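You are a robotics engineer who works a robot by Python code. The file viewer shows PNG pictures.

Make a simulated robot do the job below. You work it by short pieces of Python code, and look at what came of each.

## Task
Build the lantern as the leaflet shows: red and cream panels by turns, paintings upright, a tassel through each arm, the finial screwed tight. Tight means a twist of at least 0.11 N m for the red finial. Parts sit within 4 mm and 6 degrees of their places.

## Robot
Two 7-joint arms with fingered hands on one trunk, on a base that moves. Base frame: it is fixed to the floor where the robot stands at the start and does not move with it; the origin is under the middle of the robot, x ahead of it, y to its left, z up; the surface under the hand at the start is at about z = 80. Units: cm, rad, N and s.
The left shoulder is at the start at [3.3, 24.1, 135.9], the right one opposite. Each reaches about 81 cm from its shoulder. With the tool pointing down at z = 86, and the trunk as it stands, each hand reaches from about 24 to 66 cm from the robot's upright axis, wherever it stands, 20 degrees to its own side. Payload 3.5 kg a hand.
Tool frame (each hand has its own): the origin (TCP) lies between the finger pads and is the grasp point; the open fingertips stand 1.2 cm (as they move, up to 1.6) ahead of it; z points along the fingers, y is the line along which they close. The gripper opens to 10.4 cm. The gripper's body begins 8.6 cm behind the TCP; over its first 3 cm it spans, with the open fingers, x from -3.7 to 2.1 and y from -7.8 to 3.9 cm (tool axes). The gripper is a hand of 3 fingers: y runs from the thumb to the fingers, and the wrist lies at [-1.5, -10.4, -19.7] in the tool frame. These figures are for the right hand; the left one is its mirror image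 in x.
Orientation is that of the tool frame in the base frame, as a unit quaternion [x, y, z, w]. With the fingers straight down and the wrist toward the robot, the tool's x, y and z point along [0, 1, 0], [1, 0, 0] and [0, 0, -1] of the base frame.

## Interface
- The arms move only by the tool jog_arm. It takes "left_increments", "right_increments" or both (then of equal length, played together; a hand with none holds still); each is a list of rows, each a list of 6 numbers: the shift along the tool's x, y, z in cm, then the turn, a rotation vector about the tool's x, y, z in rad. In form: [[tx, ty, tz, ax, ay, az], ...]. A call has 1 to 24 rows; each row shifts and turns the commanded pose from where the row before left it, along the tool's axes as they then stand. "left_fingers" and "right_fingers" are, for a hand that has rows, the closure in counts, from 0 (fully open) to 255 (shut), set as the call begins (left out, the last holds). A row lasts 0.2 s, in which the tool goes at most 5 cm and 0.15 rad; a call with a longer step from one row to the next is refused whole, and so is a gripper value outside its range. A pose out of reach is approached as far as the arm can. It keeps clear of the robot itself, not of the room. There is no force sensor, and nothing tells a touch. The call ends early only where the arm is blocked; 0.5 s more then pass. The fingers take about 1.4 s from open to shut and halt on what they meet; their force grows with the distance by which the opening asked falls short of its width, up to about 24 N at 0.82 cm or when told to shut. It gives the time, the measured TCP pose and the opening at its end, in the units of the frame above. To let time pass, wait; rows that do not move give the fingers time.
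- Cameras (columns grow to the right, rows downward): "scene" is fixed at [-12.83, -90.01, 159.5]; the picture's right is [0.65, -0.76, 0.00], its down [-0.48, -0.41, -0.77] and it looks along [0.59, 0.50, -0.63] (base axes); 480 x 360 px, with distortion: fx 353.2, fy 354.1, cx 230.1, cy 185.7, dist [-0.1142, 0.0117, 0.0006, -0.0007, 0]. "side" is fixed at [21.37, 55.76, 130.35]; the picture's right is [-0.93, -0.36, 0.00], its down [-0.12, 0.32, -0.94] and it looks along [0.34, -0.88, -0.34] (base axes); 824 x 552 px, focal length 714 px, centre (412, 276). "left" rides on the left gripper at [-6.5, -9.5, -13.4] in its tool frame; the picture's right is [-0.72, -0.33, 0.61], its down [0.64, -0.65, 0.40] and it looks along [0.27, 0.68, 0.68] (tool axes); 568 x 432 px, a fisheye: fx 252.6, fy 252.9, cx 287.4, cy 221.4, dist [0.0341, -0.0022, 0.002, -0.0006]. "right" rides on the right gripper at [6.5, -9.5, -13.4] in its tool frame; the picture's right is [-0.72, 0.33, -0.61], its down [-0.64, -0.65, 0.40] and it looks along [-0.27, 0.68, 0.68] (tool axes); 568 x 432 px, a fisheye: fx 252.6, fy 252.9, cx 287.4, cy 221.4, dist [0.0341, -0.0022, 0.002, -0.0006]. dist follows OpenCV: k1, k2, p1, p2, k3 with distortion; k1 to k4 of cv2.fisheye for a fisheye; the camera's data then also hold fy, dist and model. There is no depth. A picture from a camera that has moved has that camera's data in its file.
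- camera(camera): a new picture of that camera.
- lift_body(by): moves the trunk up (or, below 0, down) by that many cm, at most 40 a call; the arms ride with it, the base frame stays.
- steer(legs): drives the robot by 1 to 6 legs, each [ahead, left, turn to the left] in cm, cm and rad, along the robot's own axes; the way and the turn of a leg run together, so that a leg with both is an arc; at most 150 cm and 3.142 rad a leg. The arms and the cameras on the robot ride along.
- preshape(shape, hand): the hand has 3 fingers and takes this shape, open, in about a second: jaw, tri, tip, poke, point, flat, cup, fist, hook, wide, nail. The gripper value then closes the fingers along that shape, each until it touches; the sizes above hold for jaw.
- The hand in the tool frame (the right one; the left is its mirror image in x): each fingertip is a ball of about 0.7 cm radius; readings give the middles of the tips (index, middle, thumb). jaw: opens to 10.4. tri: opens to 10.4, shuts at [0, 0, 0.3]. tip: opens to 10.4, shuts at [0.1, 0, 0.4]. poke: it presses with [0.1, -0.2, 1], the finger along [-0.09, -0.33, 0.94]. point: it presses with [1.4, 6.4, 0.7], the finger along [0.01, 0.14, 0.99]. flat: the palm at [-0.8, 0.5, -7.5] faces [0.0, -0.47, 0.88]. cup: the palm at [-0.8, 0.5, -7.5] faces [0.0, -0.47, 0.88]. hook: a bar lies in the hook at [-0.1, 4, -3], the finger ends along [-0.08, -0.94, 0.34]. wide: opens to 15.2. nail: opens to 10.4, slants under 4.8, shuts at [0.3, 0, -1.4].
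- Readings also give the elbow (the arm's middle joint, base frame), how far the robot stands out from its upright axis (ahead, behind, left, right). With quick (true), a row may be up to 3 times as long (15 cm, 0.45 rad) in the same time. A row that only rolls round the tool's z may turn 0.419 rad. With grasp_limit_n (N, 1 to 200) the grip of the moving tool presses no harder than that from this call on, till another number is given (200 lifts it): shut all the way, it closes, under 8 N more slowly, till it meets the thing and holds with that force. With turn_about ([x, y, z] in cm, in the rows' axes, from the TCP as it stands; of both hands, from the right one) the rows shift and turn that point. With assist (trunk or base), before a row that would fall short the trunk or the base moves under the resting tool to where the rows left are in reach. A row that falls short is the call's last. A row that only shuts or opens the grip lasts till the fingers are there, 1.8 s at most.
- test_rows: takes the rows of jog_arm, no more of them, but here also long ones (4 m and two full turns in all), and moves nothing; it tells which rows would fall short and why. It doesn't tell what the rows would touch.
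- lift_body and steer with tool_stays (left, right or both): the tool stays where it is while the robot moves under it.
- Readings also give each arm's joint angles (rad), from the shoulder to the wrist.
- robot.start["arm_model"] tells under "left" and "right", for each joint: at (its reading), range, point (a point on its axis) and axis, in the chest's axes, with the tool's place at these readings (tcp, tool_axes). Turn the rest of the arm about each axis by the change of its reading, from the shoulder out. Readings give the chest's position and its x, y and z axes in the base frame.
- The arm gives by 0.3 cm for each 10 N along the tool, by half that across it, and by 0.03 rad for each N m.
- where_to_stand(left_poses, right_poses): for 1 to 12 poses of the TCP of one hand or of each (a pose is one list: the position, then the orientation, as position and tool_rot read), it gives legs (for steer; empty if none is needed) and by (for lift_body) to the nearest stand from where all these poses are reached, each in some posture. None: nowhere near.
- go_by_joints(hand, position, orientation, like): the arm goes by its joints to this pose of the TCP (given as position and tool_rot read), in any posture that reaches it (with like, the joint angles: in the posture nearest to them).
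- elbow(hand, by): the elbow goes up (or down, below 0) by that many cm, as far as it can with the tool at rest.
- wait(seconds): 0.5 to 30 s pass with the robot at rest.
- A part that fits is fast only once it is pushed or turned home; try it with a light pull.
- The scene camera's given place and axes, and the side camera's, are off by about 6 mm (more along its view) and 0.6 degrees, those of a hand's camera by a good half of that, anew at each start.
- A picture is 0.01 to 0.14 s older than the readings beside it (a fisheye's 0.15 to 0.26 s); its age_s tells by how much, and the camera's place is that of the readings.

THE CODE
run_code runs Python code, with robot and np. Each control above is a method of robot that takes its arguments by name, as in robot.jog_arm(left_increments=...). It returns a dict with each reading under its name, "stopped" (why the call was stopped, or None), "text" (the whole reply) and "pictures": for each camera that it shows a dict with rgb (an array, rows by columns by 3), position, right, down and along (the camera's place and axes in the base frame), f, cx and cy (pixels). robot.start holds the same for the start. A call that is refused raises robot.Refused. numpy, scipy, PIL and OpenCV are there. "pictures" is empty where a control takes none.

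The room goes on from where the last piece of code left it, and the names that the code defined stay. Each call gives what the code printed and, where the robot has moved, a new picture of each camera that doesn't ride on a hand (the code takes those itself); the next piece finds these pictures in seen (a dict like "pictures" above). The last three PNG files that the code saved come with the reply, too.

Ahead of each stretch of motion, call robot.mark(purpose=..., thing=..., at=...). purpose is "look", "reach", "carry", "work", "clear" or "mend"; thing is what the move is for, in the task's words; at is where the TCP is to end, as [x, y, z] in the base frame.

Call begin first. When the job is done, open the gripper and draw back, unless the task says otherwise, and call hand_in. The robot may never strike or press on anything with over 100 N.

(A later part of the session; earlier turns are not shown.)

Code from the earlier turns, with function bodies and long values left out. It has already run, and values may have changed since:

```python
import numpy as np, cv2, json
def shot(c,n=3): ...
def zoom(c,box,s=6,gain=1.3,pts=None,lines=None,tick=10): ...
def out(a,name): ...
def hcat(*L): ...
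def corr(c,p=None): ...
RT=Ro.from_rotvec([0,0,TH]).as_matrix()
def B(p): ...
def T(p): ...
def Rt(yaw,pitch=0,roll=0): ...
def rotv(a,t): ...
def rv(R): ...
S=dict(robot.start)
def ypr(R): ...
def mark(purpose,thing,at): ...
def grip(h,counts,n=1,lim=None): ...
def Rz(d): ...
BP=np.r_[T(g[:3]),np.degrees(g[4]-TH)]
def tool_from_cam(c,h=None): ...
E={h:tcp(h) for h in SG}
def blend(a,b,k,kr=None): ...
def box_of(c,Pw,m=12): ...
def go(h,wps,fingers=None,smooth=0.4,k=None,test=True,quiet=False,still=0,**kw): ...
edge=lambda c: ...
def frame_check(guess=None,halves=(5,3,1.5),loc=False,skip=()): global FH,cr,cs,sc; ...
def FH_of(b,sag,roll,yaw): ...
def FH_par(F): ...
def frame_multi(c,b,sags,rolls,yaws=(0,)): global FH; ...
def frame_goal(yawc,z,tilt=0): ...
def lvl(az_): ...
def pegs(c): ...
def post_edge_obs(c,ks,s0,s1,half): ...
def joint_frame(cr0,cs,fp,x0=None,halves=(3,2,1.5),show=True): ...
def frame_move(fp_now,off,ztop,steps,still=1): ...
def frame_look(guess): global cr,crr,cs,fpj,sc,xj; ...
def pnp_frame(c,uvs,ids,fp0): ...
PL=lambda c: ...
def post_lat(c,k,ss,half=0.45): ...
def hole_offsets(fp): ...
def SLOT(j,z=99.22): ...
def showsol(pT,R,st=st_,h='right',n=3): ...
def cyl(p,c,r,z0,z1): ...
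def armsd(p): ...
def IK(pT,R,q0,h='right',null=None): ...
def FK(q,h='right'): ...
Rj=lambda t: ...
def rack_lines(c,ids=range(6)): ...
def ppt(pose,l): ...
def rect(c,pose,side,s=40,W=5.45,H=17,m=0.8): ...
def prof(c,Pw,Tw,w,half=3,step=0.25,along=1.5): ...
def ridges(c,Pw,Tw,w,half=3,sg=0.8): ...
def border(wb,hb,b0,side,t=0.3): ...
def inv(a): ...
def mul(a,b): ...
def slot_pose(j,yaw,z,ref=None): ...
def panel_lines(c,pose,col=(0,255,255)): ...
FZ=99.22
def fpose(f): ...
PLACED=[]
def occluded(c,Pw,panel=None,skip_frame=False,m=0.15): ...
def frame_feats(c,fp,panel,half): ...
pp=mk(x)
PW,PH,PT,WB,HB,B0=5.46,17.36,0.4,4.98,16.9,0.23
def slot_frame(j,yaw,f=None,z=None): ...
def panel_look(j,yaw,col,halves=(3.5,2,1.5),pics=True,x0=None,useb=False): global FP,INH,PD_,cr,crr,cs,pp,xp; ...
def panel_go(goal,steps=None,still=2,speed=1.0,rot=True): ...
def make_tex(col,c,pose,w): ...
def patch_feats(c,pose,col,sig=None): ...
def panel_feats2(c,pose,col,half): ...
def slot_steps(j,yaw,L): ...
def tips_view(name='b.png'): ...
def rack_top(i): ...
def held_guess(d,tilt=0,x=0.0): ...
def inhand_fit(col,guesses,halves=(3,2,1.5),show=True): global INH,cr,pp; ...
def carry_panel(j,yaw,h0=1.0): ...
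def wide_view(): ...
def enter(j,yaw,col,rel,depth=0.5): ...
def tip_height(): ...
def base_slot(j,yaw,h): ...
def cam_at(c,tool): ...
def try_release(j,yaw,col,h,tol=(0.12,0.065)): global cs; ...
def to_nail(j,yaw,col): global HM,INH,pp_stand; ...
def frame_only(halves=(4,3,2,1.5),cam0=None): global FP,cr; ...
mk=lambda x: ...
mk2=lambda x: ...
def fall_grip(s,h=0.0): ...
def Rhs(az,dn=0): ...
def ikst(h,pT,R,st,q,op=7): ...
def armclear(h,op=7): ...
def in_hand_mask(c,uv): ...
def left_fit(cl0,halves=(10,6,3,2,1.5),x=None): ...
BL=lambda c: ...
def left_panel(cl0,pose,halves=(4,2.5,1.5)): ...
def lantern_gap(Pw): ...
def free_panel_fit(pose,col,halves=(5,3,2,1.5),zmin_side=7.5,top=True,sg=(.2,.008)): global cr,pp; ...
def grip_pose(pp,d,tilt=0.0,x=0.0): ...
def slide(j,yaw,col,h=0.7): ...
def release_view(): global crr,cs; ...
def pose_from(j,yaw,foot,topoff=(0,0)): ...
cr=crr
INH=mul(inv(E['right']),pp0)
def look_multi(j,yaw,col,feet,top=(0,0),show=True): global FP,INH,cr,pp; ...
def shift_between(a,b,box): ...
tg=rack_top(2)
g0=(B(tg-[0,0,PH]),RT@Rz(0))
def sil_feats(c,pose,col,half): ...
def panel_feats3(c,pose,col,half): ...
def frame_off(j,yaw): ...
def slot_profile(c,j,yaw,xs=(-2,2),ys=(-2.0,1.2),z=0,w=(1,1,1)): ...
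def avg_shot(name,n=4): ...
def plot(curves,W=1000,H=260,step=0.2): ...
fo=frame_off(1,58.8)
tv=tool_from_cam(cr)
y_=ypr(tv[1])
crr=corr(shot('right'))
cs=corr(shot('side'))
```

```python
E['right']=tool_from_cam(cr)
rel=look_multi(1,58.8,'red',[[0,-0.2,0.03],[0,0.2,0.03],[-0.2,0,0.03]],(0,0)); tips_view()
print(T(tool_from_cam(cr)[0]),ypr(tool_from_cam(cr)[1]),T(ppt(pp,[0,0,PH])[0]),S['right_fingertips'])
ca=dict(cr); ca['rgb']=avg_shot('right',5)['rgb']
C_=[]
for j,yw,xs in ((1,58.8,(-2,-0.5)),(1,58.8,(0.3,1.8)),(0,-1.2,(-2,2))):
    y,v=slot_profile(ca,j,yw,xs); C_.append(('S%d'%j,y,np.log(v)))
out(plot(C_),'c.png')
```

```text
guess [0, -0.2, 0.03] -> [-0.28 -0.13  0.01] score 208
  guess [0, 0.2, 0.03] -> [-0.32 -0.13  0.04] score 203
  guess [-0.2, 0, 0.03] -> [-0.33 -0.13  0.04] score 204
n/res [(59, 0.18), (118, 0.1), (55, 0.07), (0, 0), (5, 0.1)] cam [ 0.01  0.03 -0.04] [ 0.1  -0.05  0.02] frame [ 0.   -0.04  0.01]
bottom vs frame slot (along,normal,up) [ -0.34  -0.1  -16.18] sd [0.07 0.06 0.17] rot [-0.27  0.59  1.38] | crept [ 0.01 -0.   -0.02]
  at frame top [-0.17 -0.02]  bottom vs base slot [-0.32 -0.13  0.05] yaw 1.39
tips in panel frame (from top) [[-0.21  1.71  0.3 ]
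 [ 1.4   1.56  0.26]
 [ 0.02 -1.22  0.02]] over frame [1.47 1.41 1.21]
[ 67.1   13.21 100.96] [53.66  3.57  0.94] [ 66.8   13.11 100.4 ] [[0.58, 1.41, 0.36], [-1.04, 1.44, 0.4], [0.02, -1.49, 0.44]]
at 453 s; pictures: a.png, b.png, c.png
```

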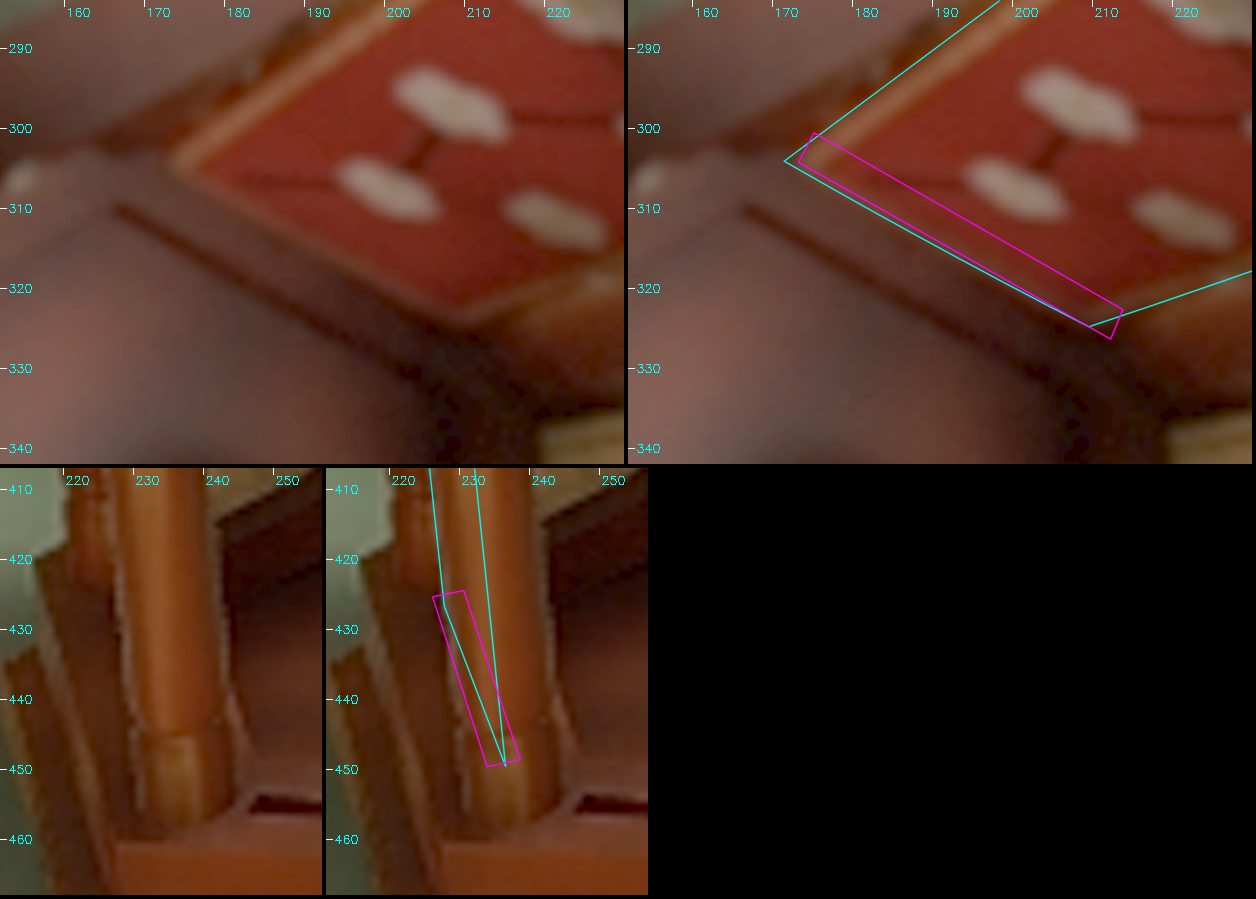

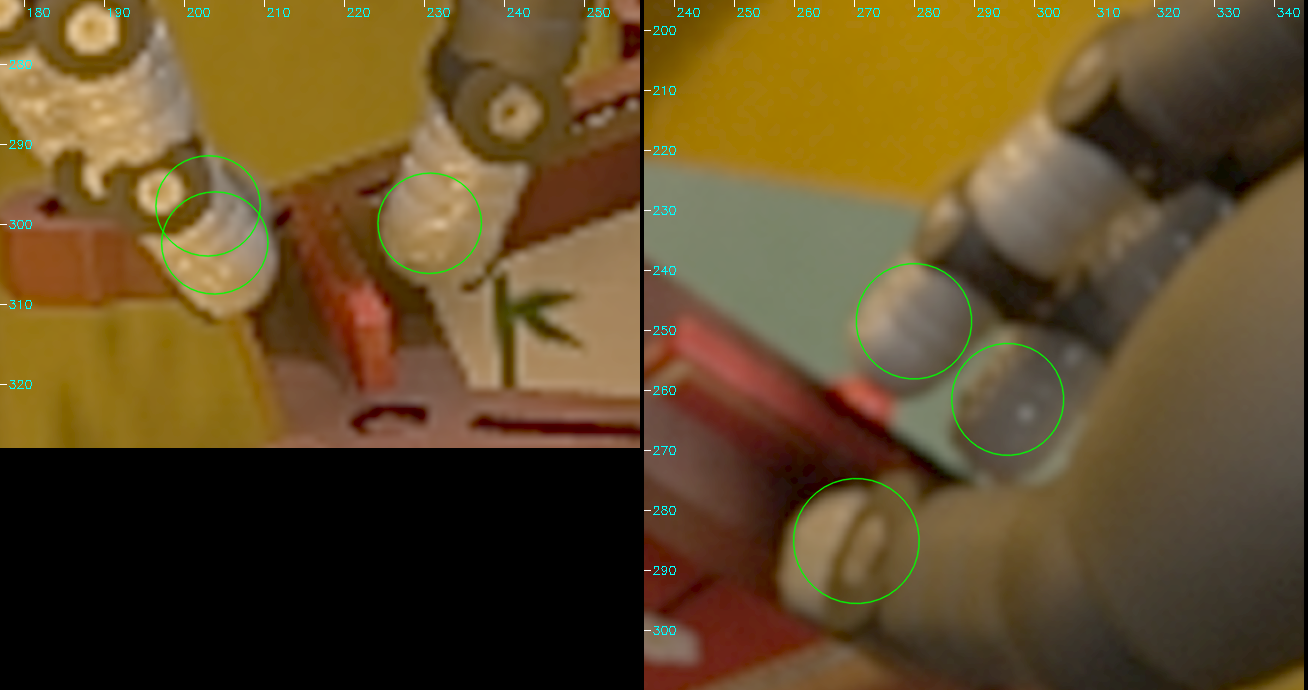

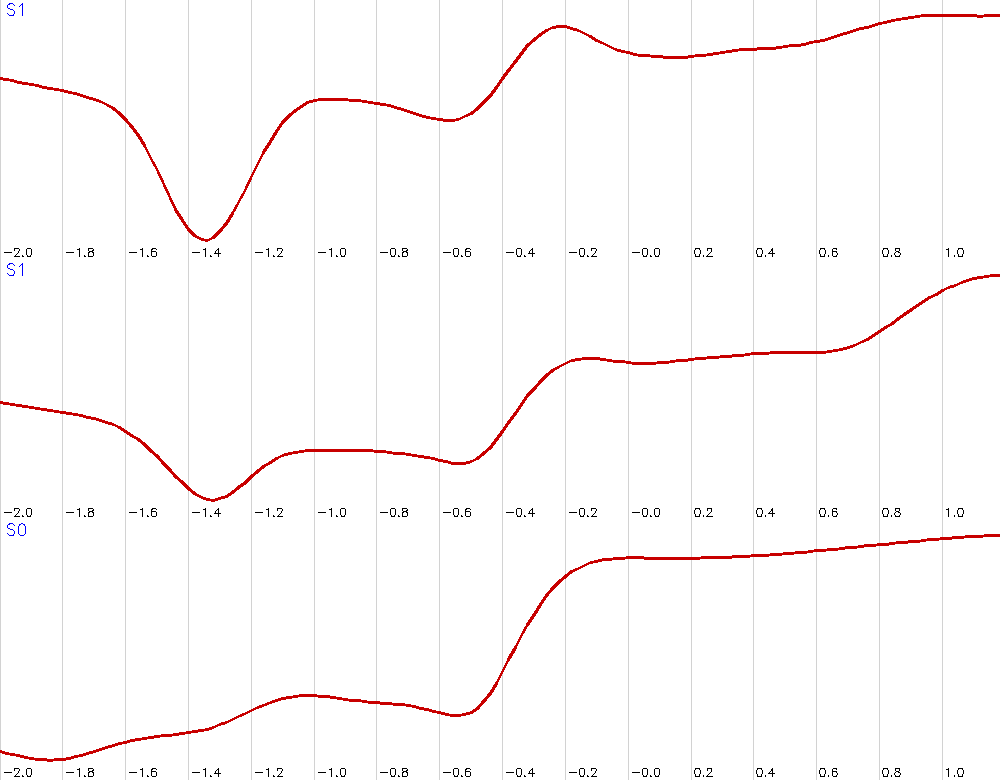

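```python
pp0=pp; tv=tool_from_cam(cr); E['right']=tv
c_=T(ppt(slot_frame(1,58.8),np.array([-0.03,0.0,0]))[0]); c_[2]=100.76
mark('mend','red panel',c_)
go('right',[(c_,Rt(59.0,3.0,0.3),0.5,0.06)],fingers=230,smooth=0.2,still=2,k=0)
rel=look_multi(1,58.8,'red',[[-0.2,-0.15,0.03]],(-0.15,0)); tips_view()
print(T(tool_from_cam(cr)[0]),c_,ypr(tool_from_cam(cr)[1]),T(ppt(pp,[0,0,PH])[0]),S['right_fingertips'])
```

```text
right t=454.5 aim [ 66.93  13.06 100.76] read-aim [-0.11 -0.2   0.03] [-0.29 -0.32 -0.28] w 0.83 q [ 1.08  0.44 -1.22  1.28  1.02 -0.84  0.11] elb [ 47.76 -21.18 122.33]
  guess [-0.2, -0.15, 0.03] -> [-0.29 -0.11 -0.08] score 213
n/res [(66, 0.13), (115, 0.1), (56, 0.06), (0, 0), (15, 0.11)] cam [ 0.01 -0.    0.02] [-0.01 -0.04 -0.01] frame [-0.   -0.04  0.  ]
bottom vs frame slot (along,normal,up) [ -0.31  -0.08 -16.32] sd [0.05 0.06 0.15] rot [-0.52  0.6   1.17] | crept [ 0.   -0.   -0.01]
  at frame top [-0.14  0.07]  bottom vs base slot [-0.29 -0.11 -0.09] yaw 1.17
tips in panel frame (from top) [[-0.43  1.12  0.22]
 [ 1.25  1.08  0.17]
 [ 0.12 -1.36  0.09]] over frame [1.25 1.18 1.14]
[ 66.96  12.98 100.75] [ 66.93  13.06 100.76] [59.06  2.98 -0.  ] [ 66.88  13.18 100.26] [[0.62, 1.23, 0.34], [-1.06, 1.21, 0.41], [0.03, -1.24, 0.33]]
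at 455 s; pictures: scene, side, a.png, b.png
```

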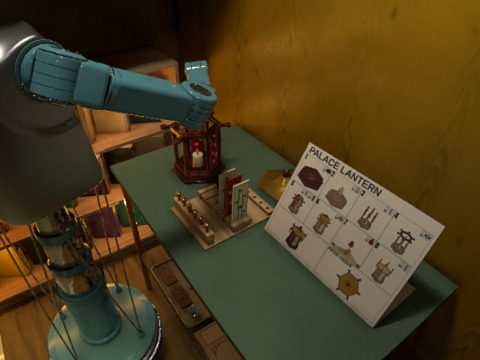

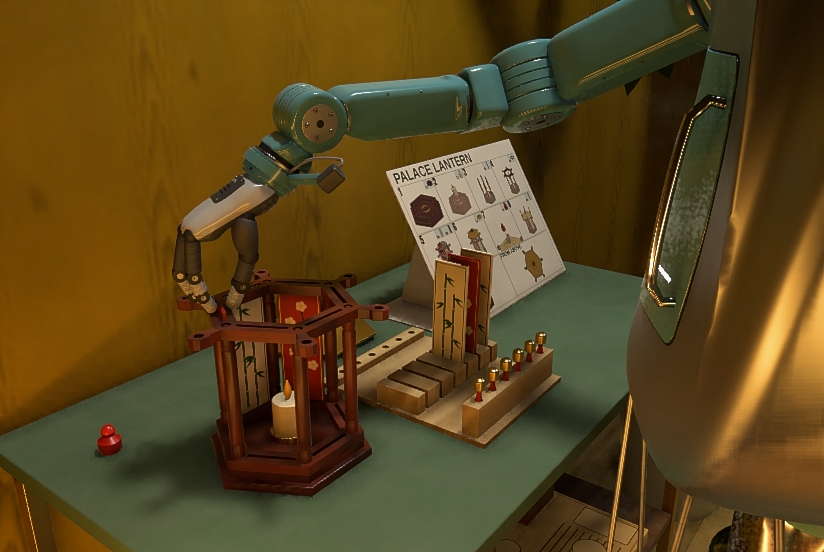

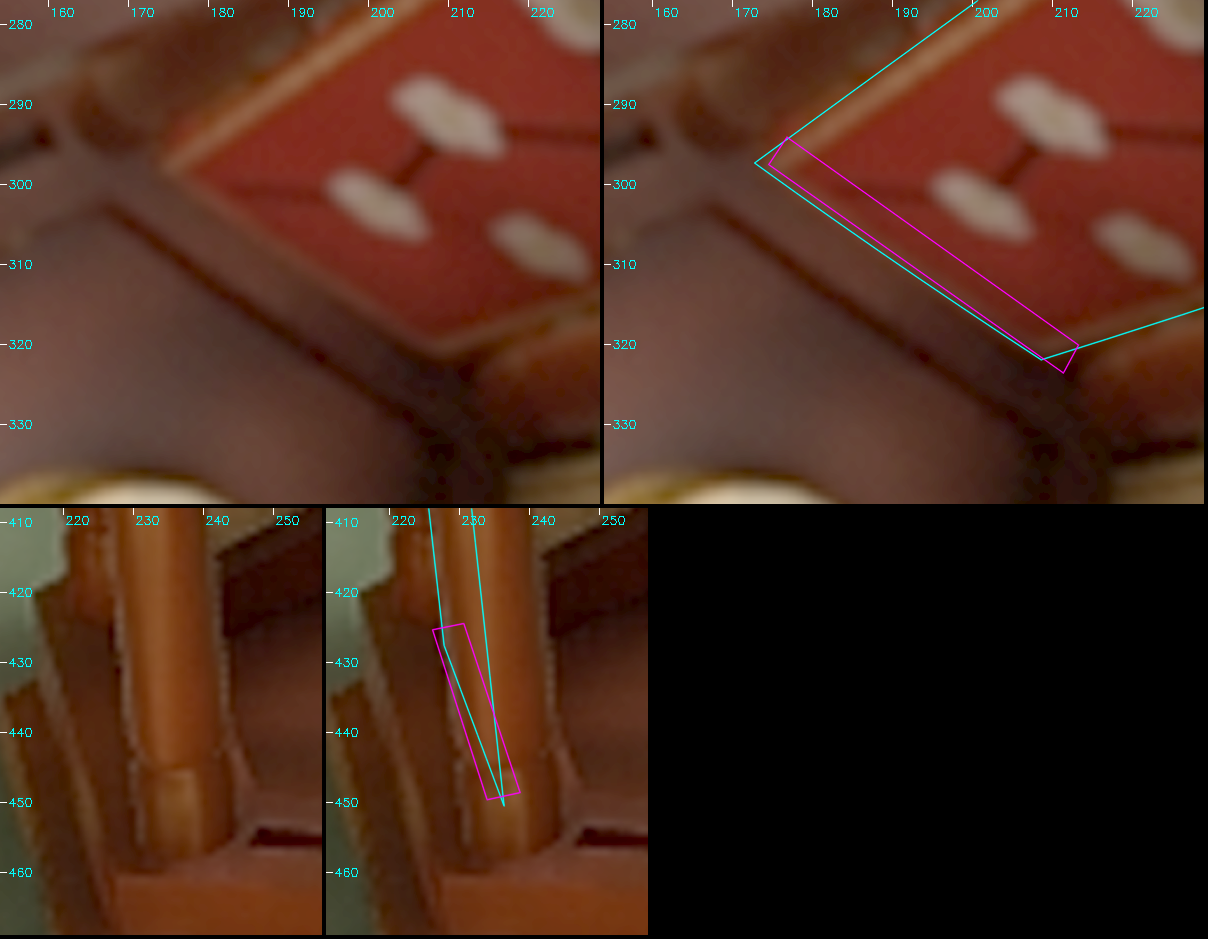

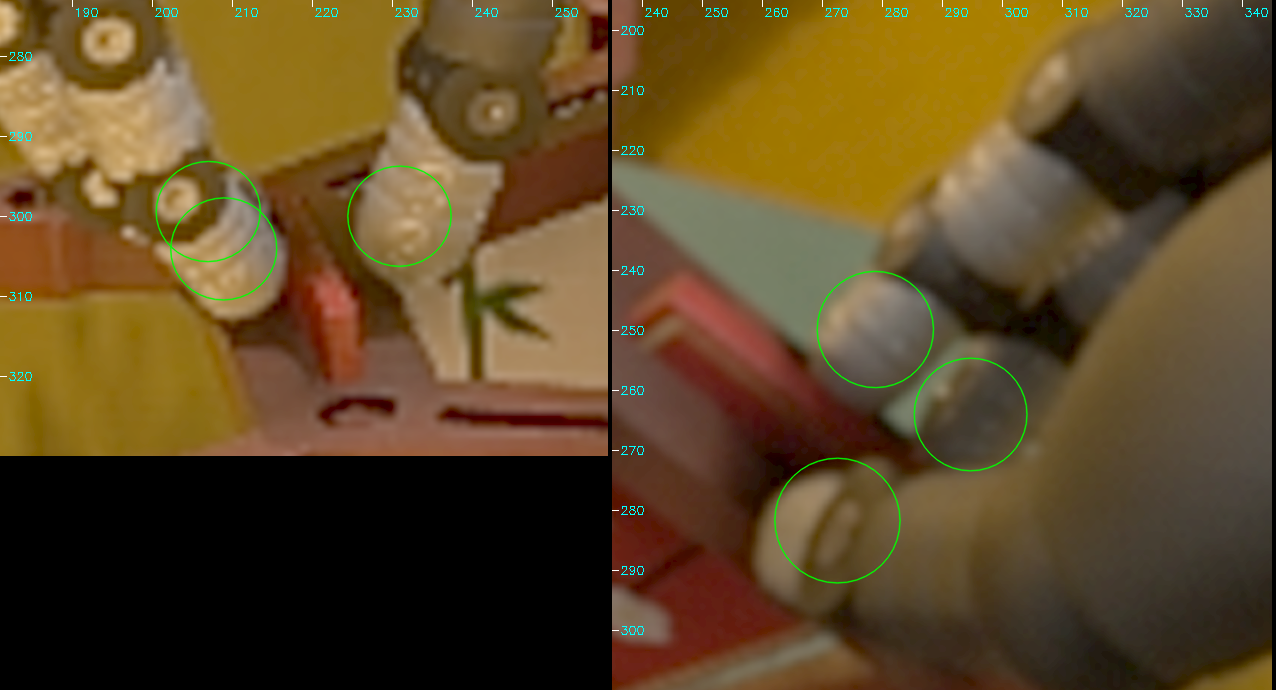

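```python
E['right']=tool_from_cam(cr)
grip('right',248,n=2)
rel=look_multi(1,58.8,'red',[[0,0.0,0.03],[-0.2,0.5,0.05],[0,-0.5,0.05],[0,1.0,0.05]],(-0.05,0)); tips_view()
print(T(tool_from_cam(cr)[0]),ypr(tool_from_cam(cr)[1]),T(ppt(pp,[0,0,PH])[0]),S['right_fingertips'])
```

```text
right t=455.8 width 0.44 [[0.56, 0.8, 0.29], [-1.07, 0.9, 0.22], [0.03, -0.75, 0.21]]
  guess [0, 0.0, 0.03] -> [-0.05  0.09 -0.12] score 224
  guess [-0.2, 0.5, 0.05] -> [-0.04  0.08 -0.1 ] score 230
  guess [0, -0.5, 0.05] -> [-0.04  0.09 -0.11] score 221
  guess [0, 1.0, 0.05] -> [-0.24  0.73  0.09] score 172
n/res [(69, 0.18), (121, 0.12), (57, 0.05), (0, 0), (16, 0.15)] cam [-0.   -0.    0.01] [-0.02  0.02  0.03] frame [-0.01 -0.08  0.01]
bottom vs frame slot (along,normal,up) [ -0.07   0.16 -16.4 ] sd [0.05 0.06 0.16] rot [0.49 0.55 1.2 ] | crept [-0.   -0.    0.06]
  at frame top [0.09 0.02]  bottom vs base slot [-0.04  0.09 -0.16] yaw 1.21
tips in panel frame (from top) [[-0.61  0.79  0.31]
 [ 1.02  0.86  0.39]
 [-0.12 -0.77  0.32]] over frame [1.28 1.35 1.28]
[ 66.96  12.96 100.74] [58.75  3.02  0.13] [ 67.03  12.96 100.18] [[0.56, 0.8, 0.29], [-1.07, 0.9, 0.22], [0.03, -0.75, 0.21]]
at 456 s; pictures: scene, side, a.png, b.png
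```

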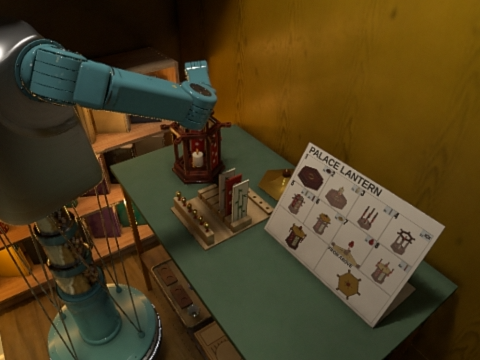

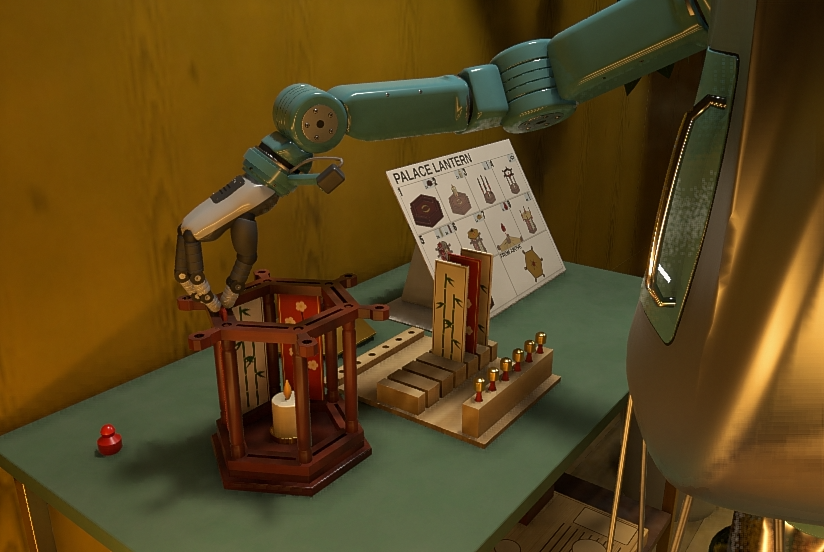

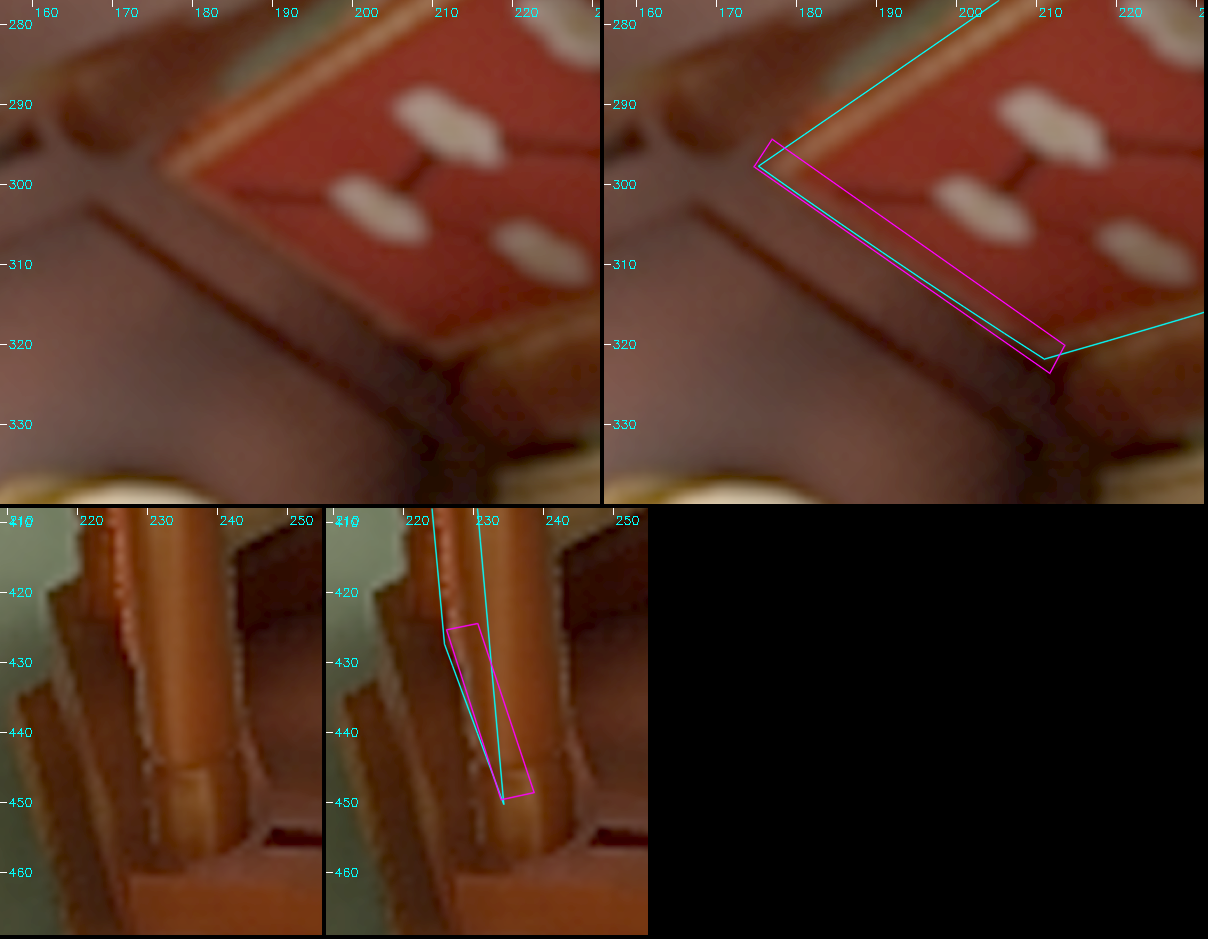

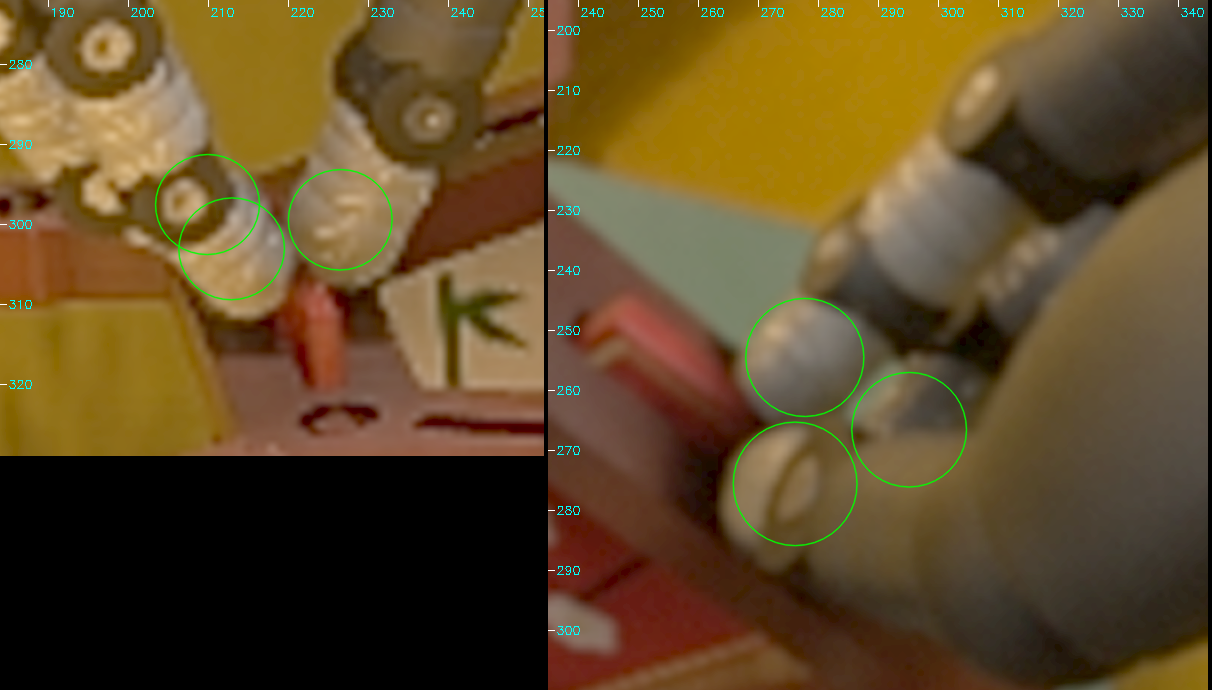

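```python
grip('right',220,n=1)
crr=corr(shot('right')); cs=corr(shot('side')); out(hcat(zoom(crr,(150,200,330,350),4,1.9),zoom(cs,(170,250,390,480),3,1.6)),'c.png')
```

```text
right t=457.0 width 1.43 [[0.56, 1.35, 0.4], [-1.12, 1.31, 0.31], [-0.05, -1.52, 0.26]]
at 457 s; pictures: scene, side, c.png
```

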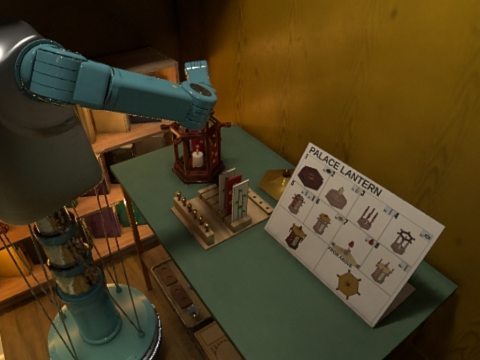

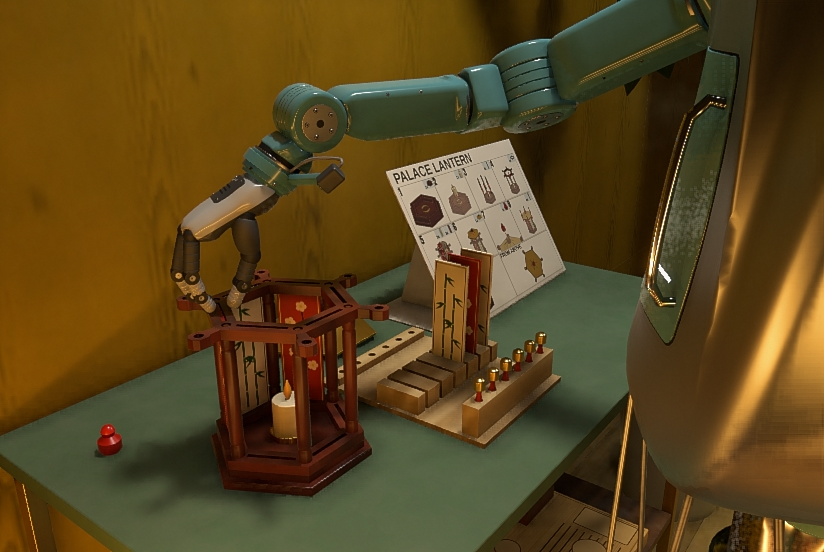

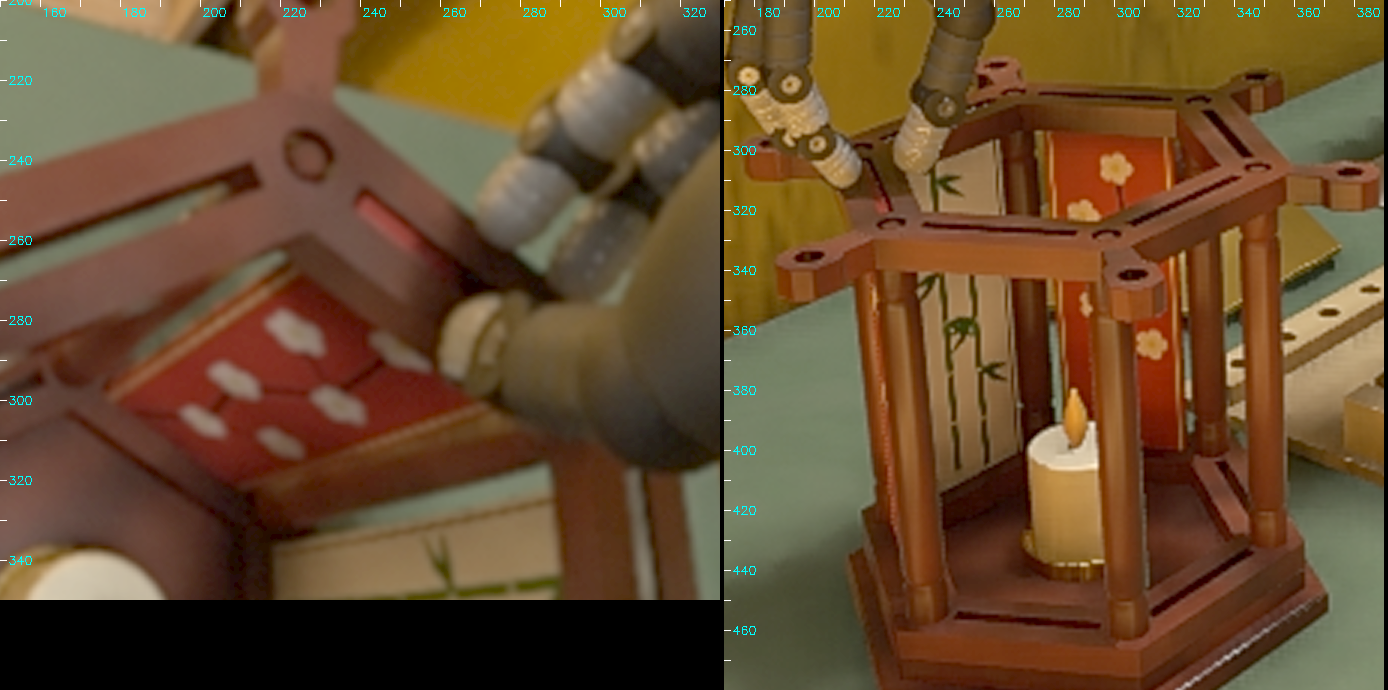

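```python
PLACED.append(1)
def to_rack(i,col):
    global crr,cs,g0,tg
    tg=rack_top(i)+[0.15,-0.08,0.1]
    mark('reach',col+' panel',tg)
    E['right']=tool_from_cam(cr); p=T(E['right'][0]); y0=ypr(E['right'][1])[0]
    mid=0.25*p+0.75*tg; mid[2]=103.5
    go('right',[(p+[0,0,2.0],None,2.0),(mid,Rt(0.25*y0+0.75*90,3),3.5,0.14),(tg+[0,0,3.6],Rt(90,3.5),3.0,0.14),(tg+[0,0,1.7],None,1.5)],fingers=206,still=2,k=0.2)
    crr=corr(shot('right')); cs=corr(shot('side')); g0=(B(tg-[0,0,PH]),RT@Rz(0))
    free_panel_fit(g0,col,halves=(2,1.5,1.2)); tv=tool_from_cam(cr)
    print('tool',T(tv[0]),ypr(tv[1]),'top in tool',ppt(mul(inv(tv),pp),[0,0,PH])[0],S['right_fingertips'])
    out(hcat(zoom(cr,(180,220,320,350),5,1.8,lines=panel_lines(cr,pp)),zoom(cs,box_of(cs,ppt(pp,[[0,0,PH-3]]),45),6,1.6,lines=panel_lines(cs,pp))),'a.png')
to_rack(3,'cream')
```

```text
right t=460.6 aim [ 58.03 -20.37  99.28] read-aim [-0.24 -0.18  0.34] [-0.13 -0.13 -0.28] w 1.81 q [ 0.66  1.32 -1.01  1.61  2.07 -0.91 -1.33] elb [ 36.61 -44.82 128.85]
[(31, 0.18), (47, 0.27)] cam [-0.09  0.07  0.11] [-0.06  0.16 -0.4 ] top [ 58.08 -20.42  97.64] axes [[1.0, -0.011, -0.004], [0.012, 1.0, 0.017], [0.004, -0.017, 1.0]]
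tool [ 57.9  -20.54  99.36] [89.91  3.32 -0.39] top in tool [-0.18  0.02  1.73] [[0.59, 1.71, 0.44], [-1.07, 1.71, 0.42], [-0.04, -1.79, 0.23]]
at 461 s; pictures: scene, side, a.png
```

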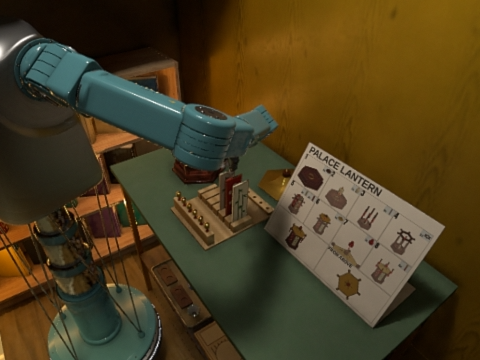

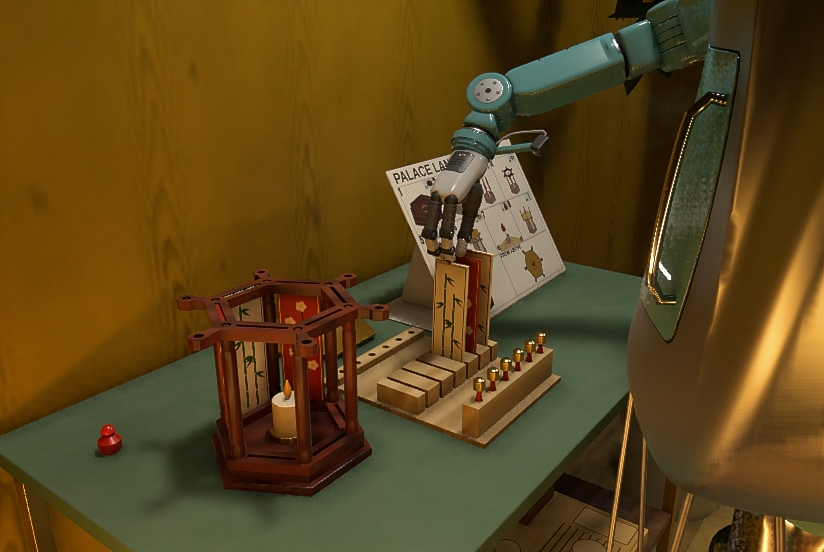

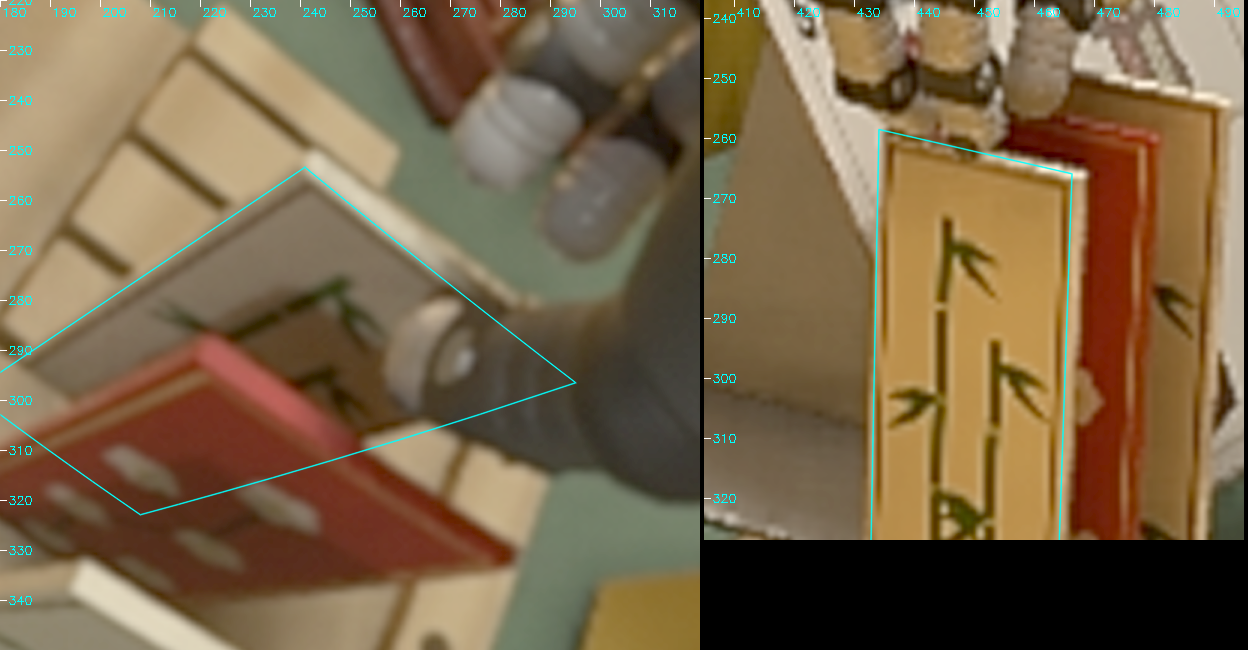

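```python
def pick_rack(col,j,yaw,zt=0.03):
    global crr,cs
    tv=tool_from_cam(cr); E['right']=tv; t=ppt(mul(inv(tv),pp),[0,0,PH])[0]; d=T(tv[1]@(t-[0,0,zt]))
    go('right',[(T(tv[0])+d,None,1.2)],smooth=0.2,still=0,k=0)
    grip('right',253,n=2)
    mark('carry',col+' panel',T(mul(slot_frame(j,yaw,z=FZ+1.0),inv(held_guess(0,0)))[0]))
    p=T(E['right'][0])
    go('right',[(p+[0,0,1.5],None,1.0),(p+[0,0.1,5],None,2.2)],still=1,k=0)
    crr=corr(shot('right')); cs=corr(shot('side'))
    inhand_fit(col,[held_guess(0,t) for t in (-3,0,3,6)],halves=(2,1.5,1.2)); print(S['right_fingertips'],T(pp[0]),T(pp[1][:,2]))
    out(hcat(zoom(cr,(160,200,340,360),4,1.8,lines=panel_lines(cr,pp)),zoom(cs,box_of(cs,ppt(pp,[[0,0,0],[0,0,PH]]),30),4,1.6,lines=panel_lines(cs,pp))),'a.png')
pick_rack('cream',4,58.8)
```

```text
right t=461.6 aim [ 58.08 -20.42  97.67] read-aim [-0.07  0.04  0.28] [ 0.05  0.26 -0.16] w 1.81 q [ 0.64  1.29 -1.01  1.57  2.07 -0.9  -1.36] elb [ 36.94 -44.23 127.82]
right t=463.0 width 0.0 [[0.7, 0.64, 0.33], [-1.29, 0.63, 0.38], [-0.05, -0.68, 0.23]]
right t=464.5 aim [ 58.08 -20.32 102.67] read-aim [0.13 0.01 0.37] [ 0.06  0.15 -0.28] w 0.0 q [ 0.7   1.36 -0.97  1.67  2.06 -0.96 -1.25] elb [ 36.11 -45.05 129.61]
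128 [(57, 0.07), (78, 0.13)] top in tool [-0.18 -0.08 -0.06] foot [-0.09 -0.64 17.29] rot [1.88 0.21 6.58]
[[0.38, 0.64, 0.33], [-1.3, 0.49, 0.4], [0.01, -0.57, 0.23]] [ 58.17 -20.21  85.36] [ 0.   -0.02  1.  ]
at 465 s; pictures: scene, side, a.png
```

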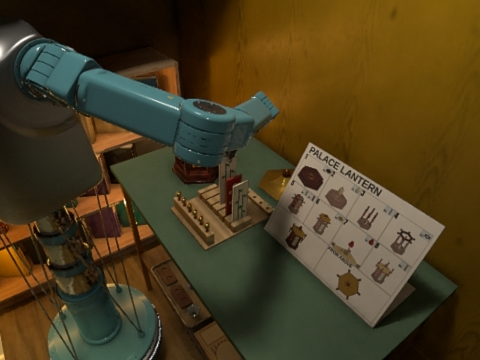

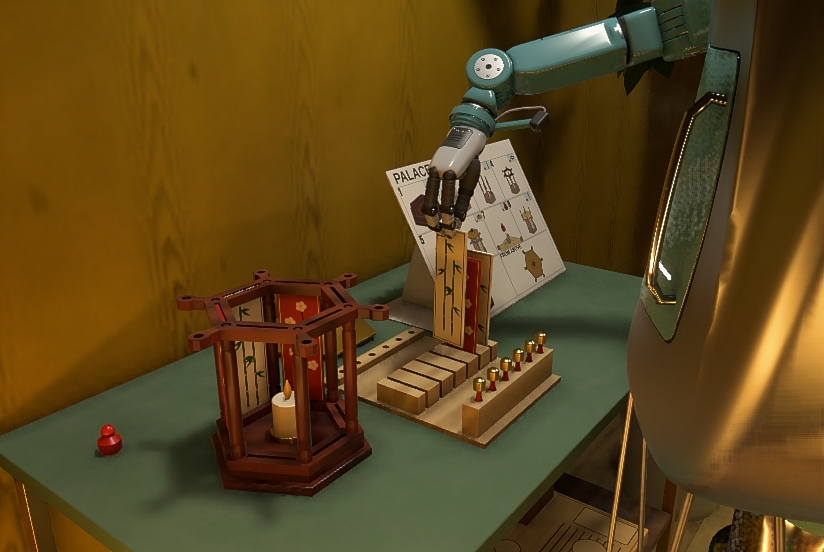

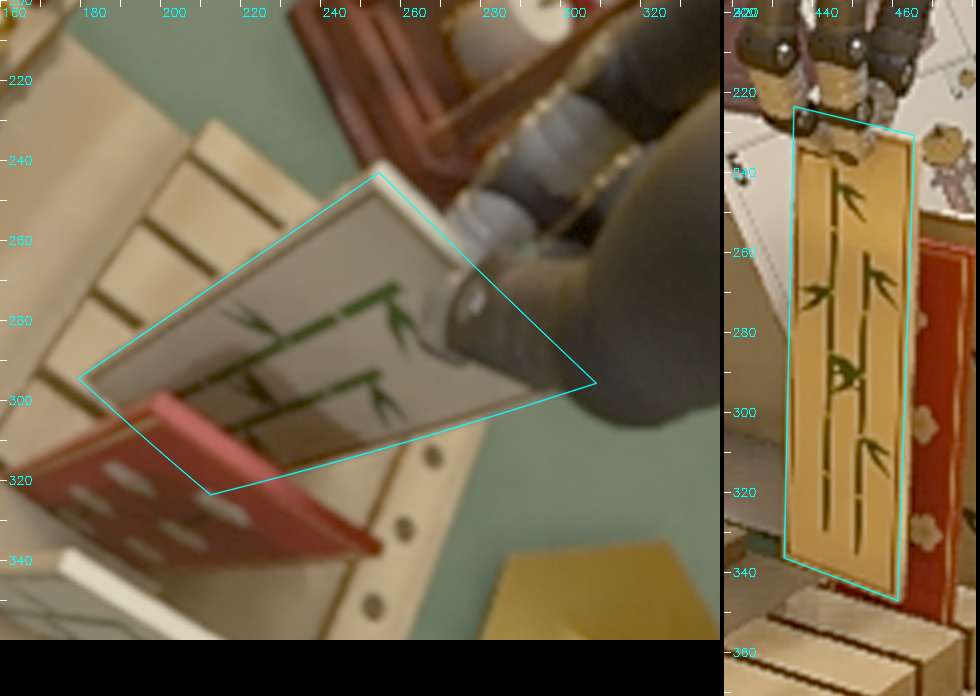

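```python
FP=BP[[0,1,3]]+[0.0,-0.05,0.0]
E['right']=blend(E['right'],tool_from_cam(cr),0.5)
carry_panel(4,58.8)
rel=panel_look(4,58.8,'cream'); print(S['right_fingertips'])
```

```text
[ 59.75   1.5  117.53] [65.4   1.86 -0.32]
right t=468.3 aim [ 59.75   1.5  117.53] read-aim [0.14 0.15 0.12] [0.45 0.43 0.25] w 0.0 q [ 1.21  0.89 -1.02  1.92  1.32 -1.2   0.14] elb [ 46.5  -33.98 129.34]
n/res [(75, 0.18), (103, 0.1), (70, 0.35), (43, 0.3), (26, 0.18)] cam [ 0.18  0.   -0.1 ] [ 0.4  -0.04  0.29] frame [-0.   -0.04 -0.03]
bottom vs frame slot (along,normal,up) [ 0.28 -0.34  0.67] sd [0.03 0.03 0.08] rot [-2.43 -0.06 -1.94] | crept [-0.32 -0.62  0.5 ]
[[0.33, 0.67, 0.42], [-1.1, 0.56, 0.38], [-0.15, -0.65, 0.41]]
at 468 s; pictures: scene, side, a.png
```

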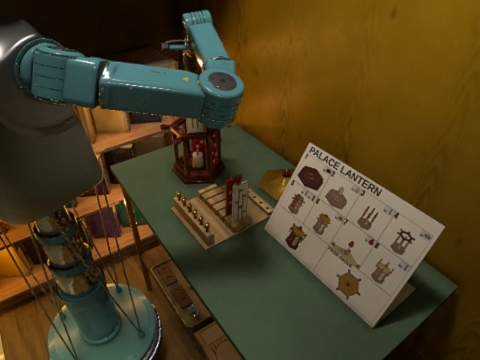

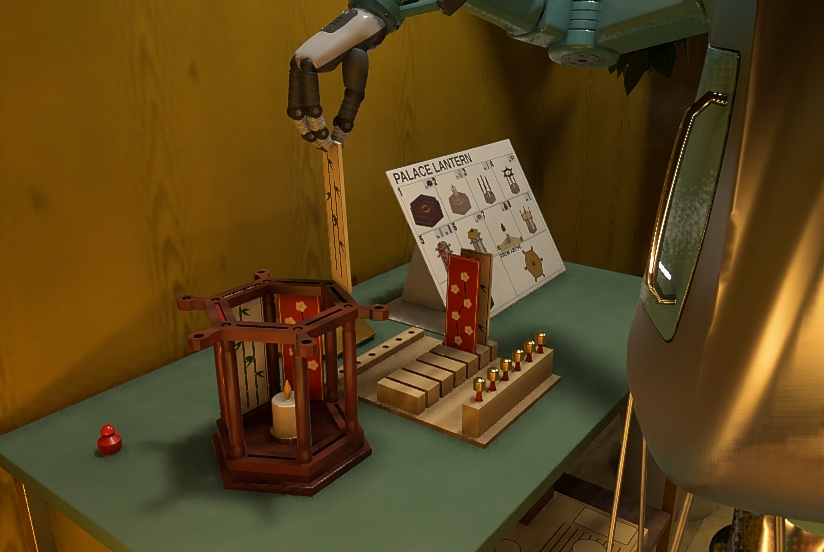

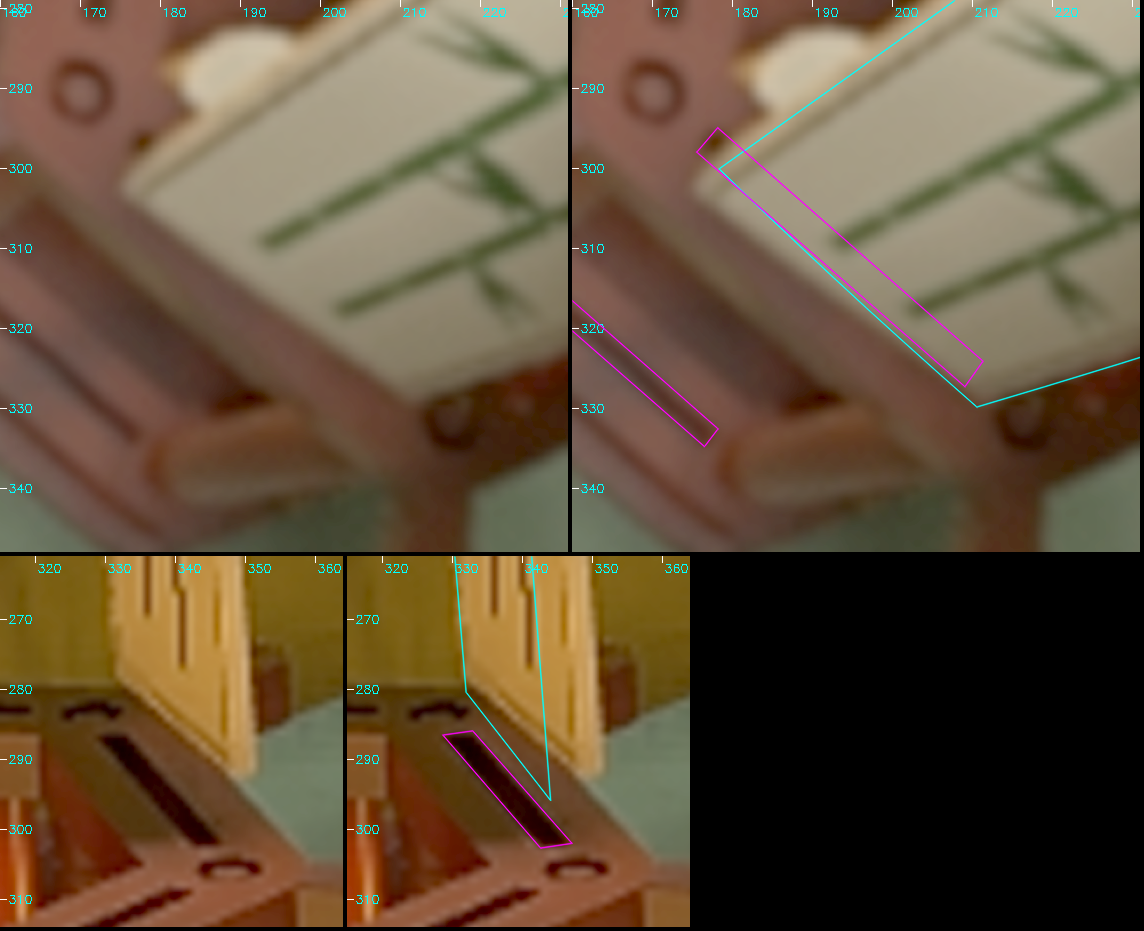

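```python
def look_held(j,yaw,col,guesses):
    global INH,FP,pp,cr
    import io,contextlib,re
    E0=E['right']; F0=FP.copy(); res=[]
    for (tilt,yw,roll) in guesses:
        top=ppt(INH0,[0,0,PH])[0]; R=rotv([0,0,1],np.radians(yw))@rotv([0,1,0],np.radians(roll))@held_guess(0,tilt)[1]
        E['right']=E0; FP=F0.copy(); INH=(top-R@[0,0,PH],R); buf=io.StringIO()
        with contextlib.redirect_stdout(buf): rel=panel_look(j,yaw,col,halves=(3,2,1.5,1.2),pics=False)
        nr=eval(re.search(r'n/res (\[.*?\]) cam',buf.getvalue()).group(1)); sc=sum(n/(1+(r/0.25)**2) for n,r in nr)
        res.append((sc,pp,cr,FP.copy())); print('  guess',(tilt,yw,roll),'->',rel[0],np.degrees(rv(INH[1]@np.diag([-1,1,-1.]))),'score %.0f'%sc)
    sc,p_,c_,F_=max(res,key=lambda r:r[0]); E['right']=tool_from_cam(c_); INH=mul(inv(E['right']),p_); FP=F_
    return panel_look(j,yaw,col,halves=(1.5,1.2))
INH0=held_guess(0.06,3); INH0=(INH0[0]+[-0.1,-0.1,0],INH0[1]); E['right']=tool_from_cam(cr)
rel=look_held(4,58.8,'cream',[(4.5,0,0),(4.5,3,0),(5.5,1,0),(3.5,1,0)]); print(ppt(INH,[0,0,PH])[0])
```

```text
guess (4.5, 0, 0) -> [ 0.15 -0.52  1.06] [ 4.47 -0.02  1.3 ] score 233
  guess (4.5, 3, 0) -> [ 0.16 -0.53  1.06] [ 4.5  -0.02  1.37] score 237
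  guess (5.5, 1, 0) -> [-0.02 -0.91  1.63] [ 4.62  0.22 -0.49] score 231
  guess (3.5, 1, 0) -> [ 0.15 -0.47  0.78] [ 4.51 -0.05  1.42] score 235
n/res [(74, 0.25), (108, 0.1), (74, 0.09), (52, 0.24), (26, 0.12)] cam [0.06 0.04 0.  ] [ 0.06 -0.08  0.01] frame [ 0.01 -0.03  0.1 ]
bottom vs frame slot (along,normal,up) [ 0.17 -0.53  1.07] sd [0.03 0.03 0.04] rot [-2.55  0.23  5.69] | crept [ 0. -0. -0.]
[-0.21 -0.13  0.06]
at 468 s; pictures: a.png
```

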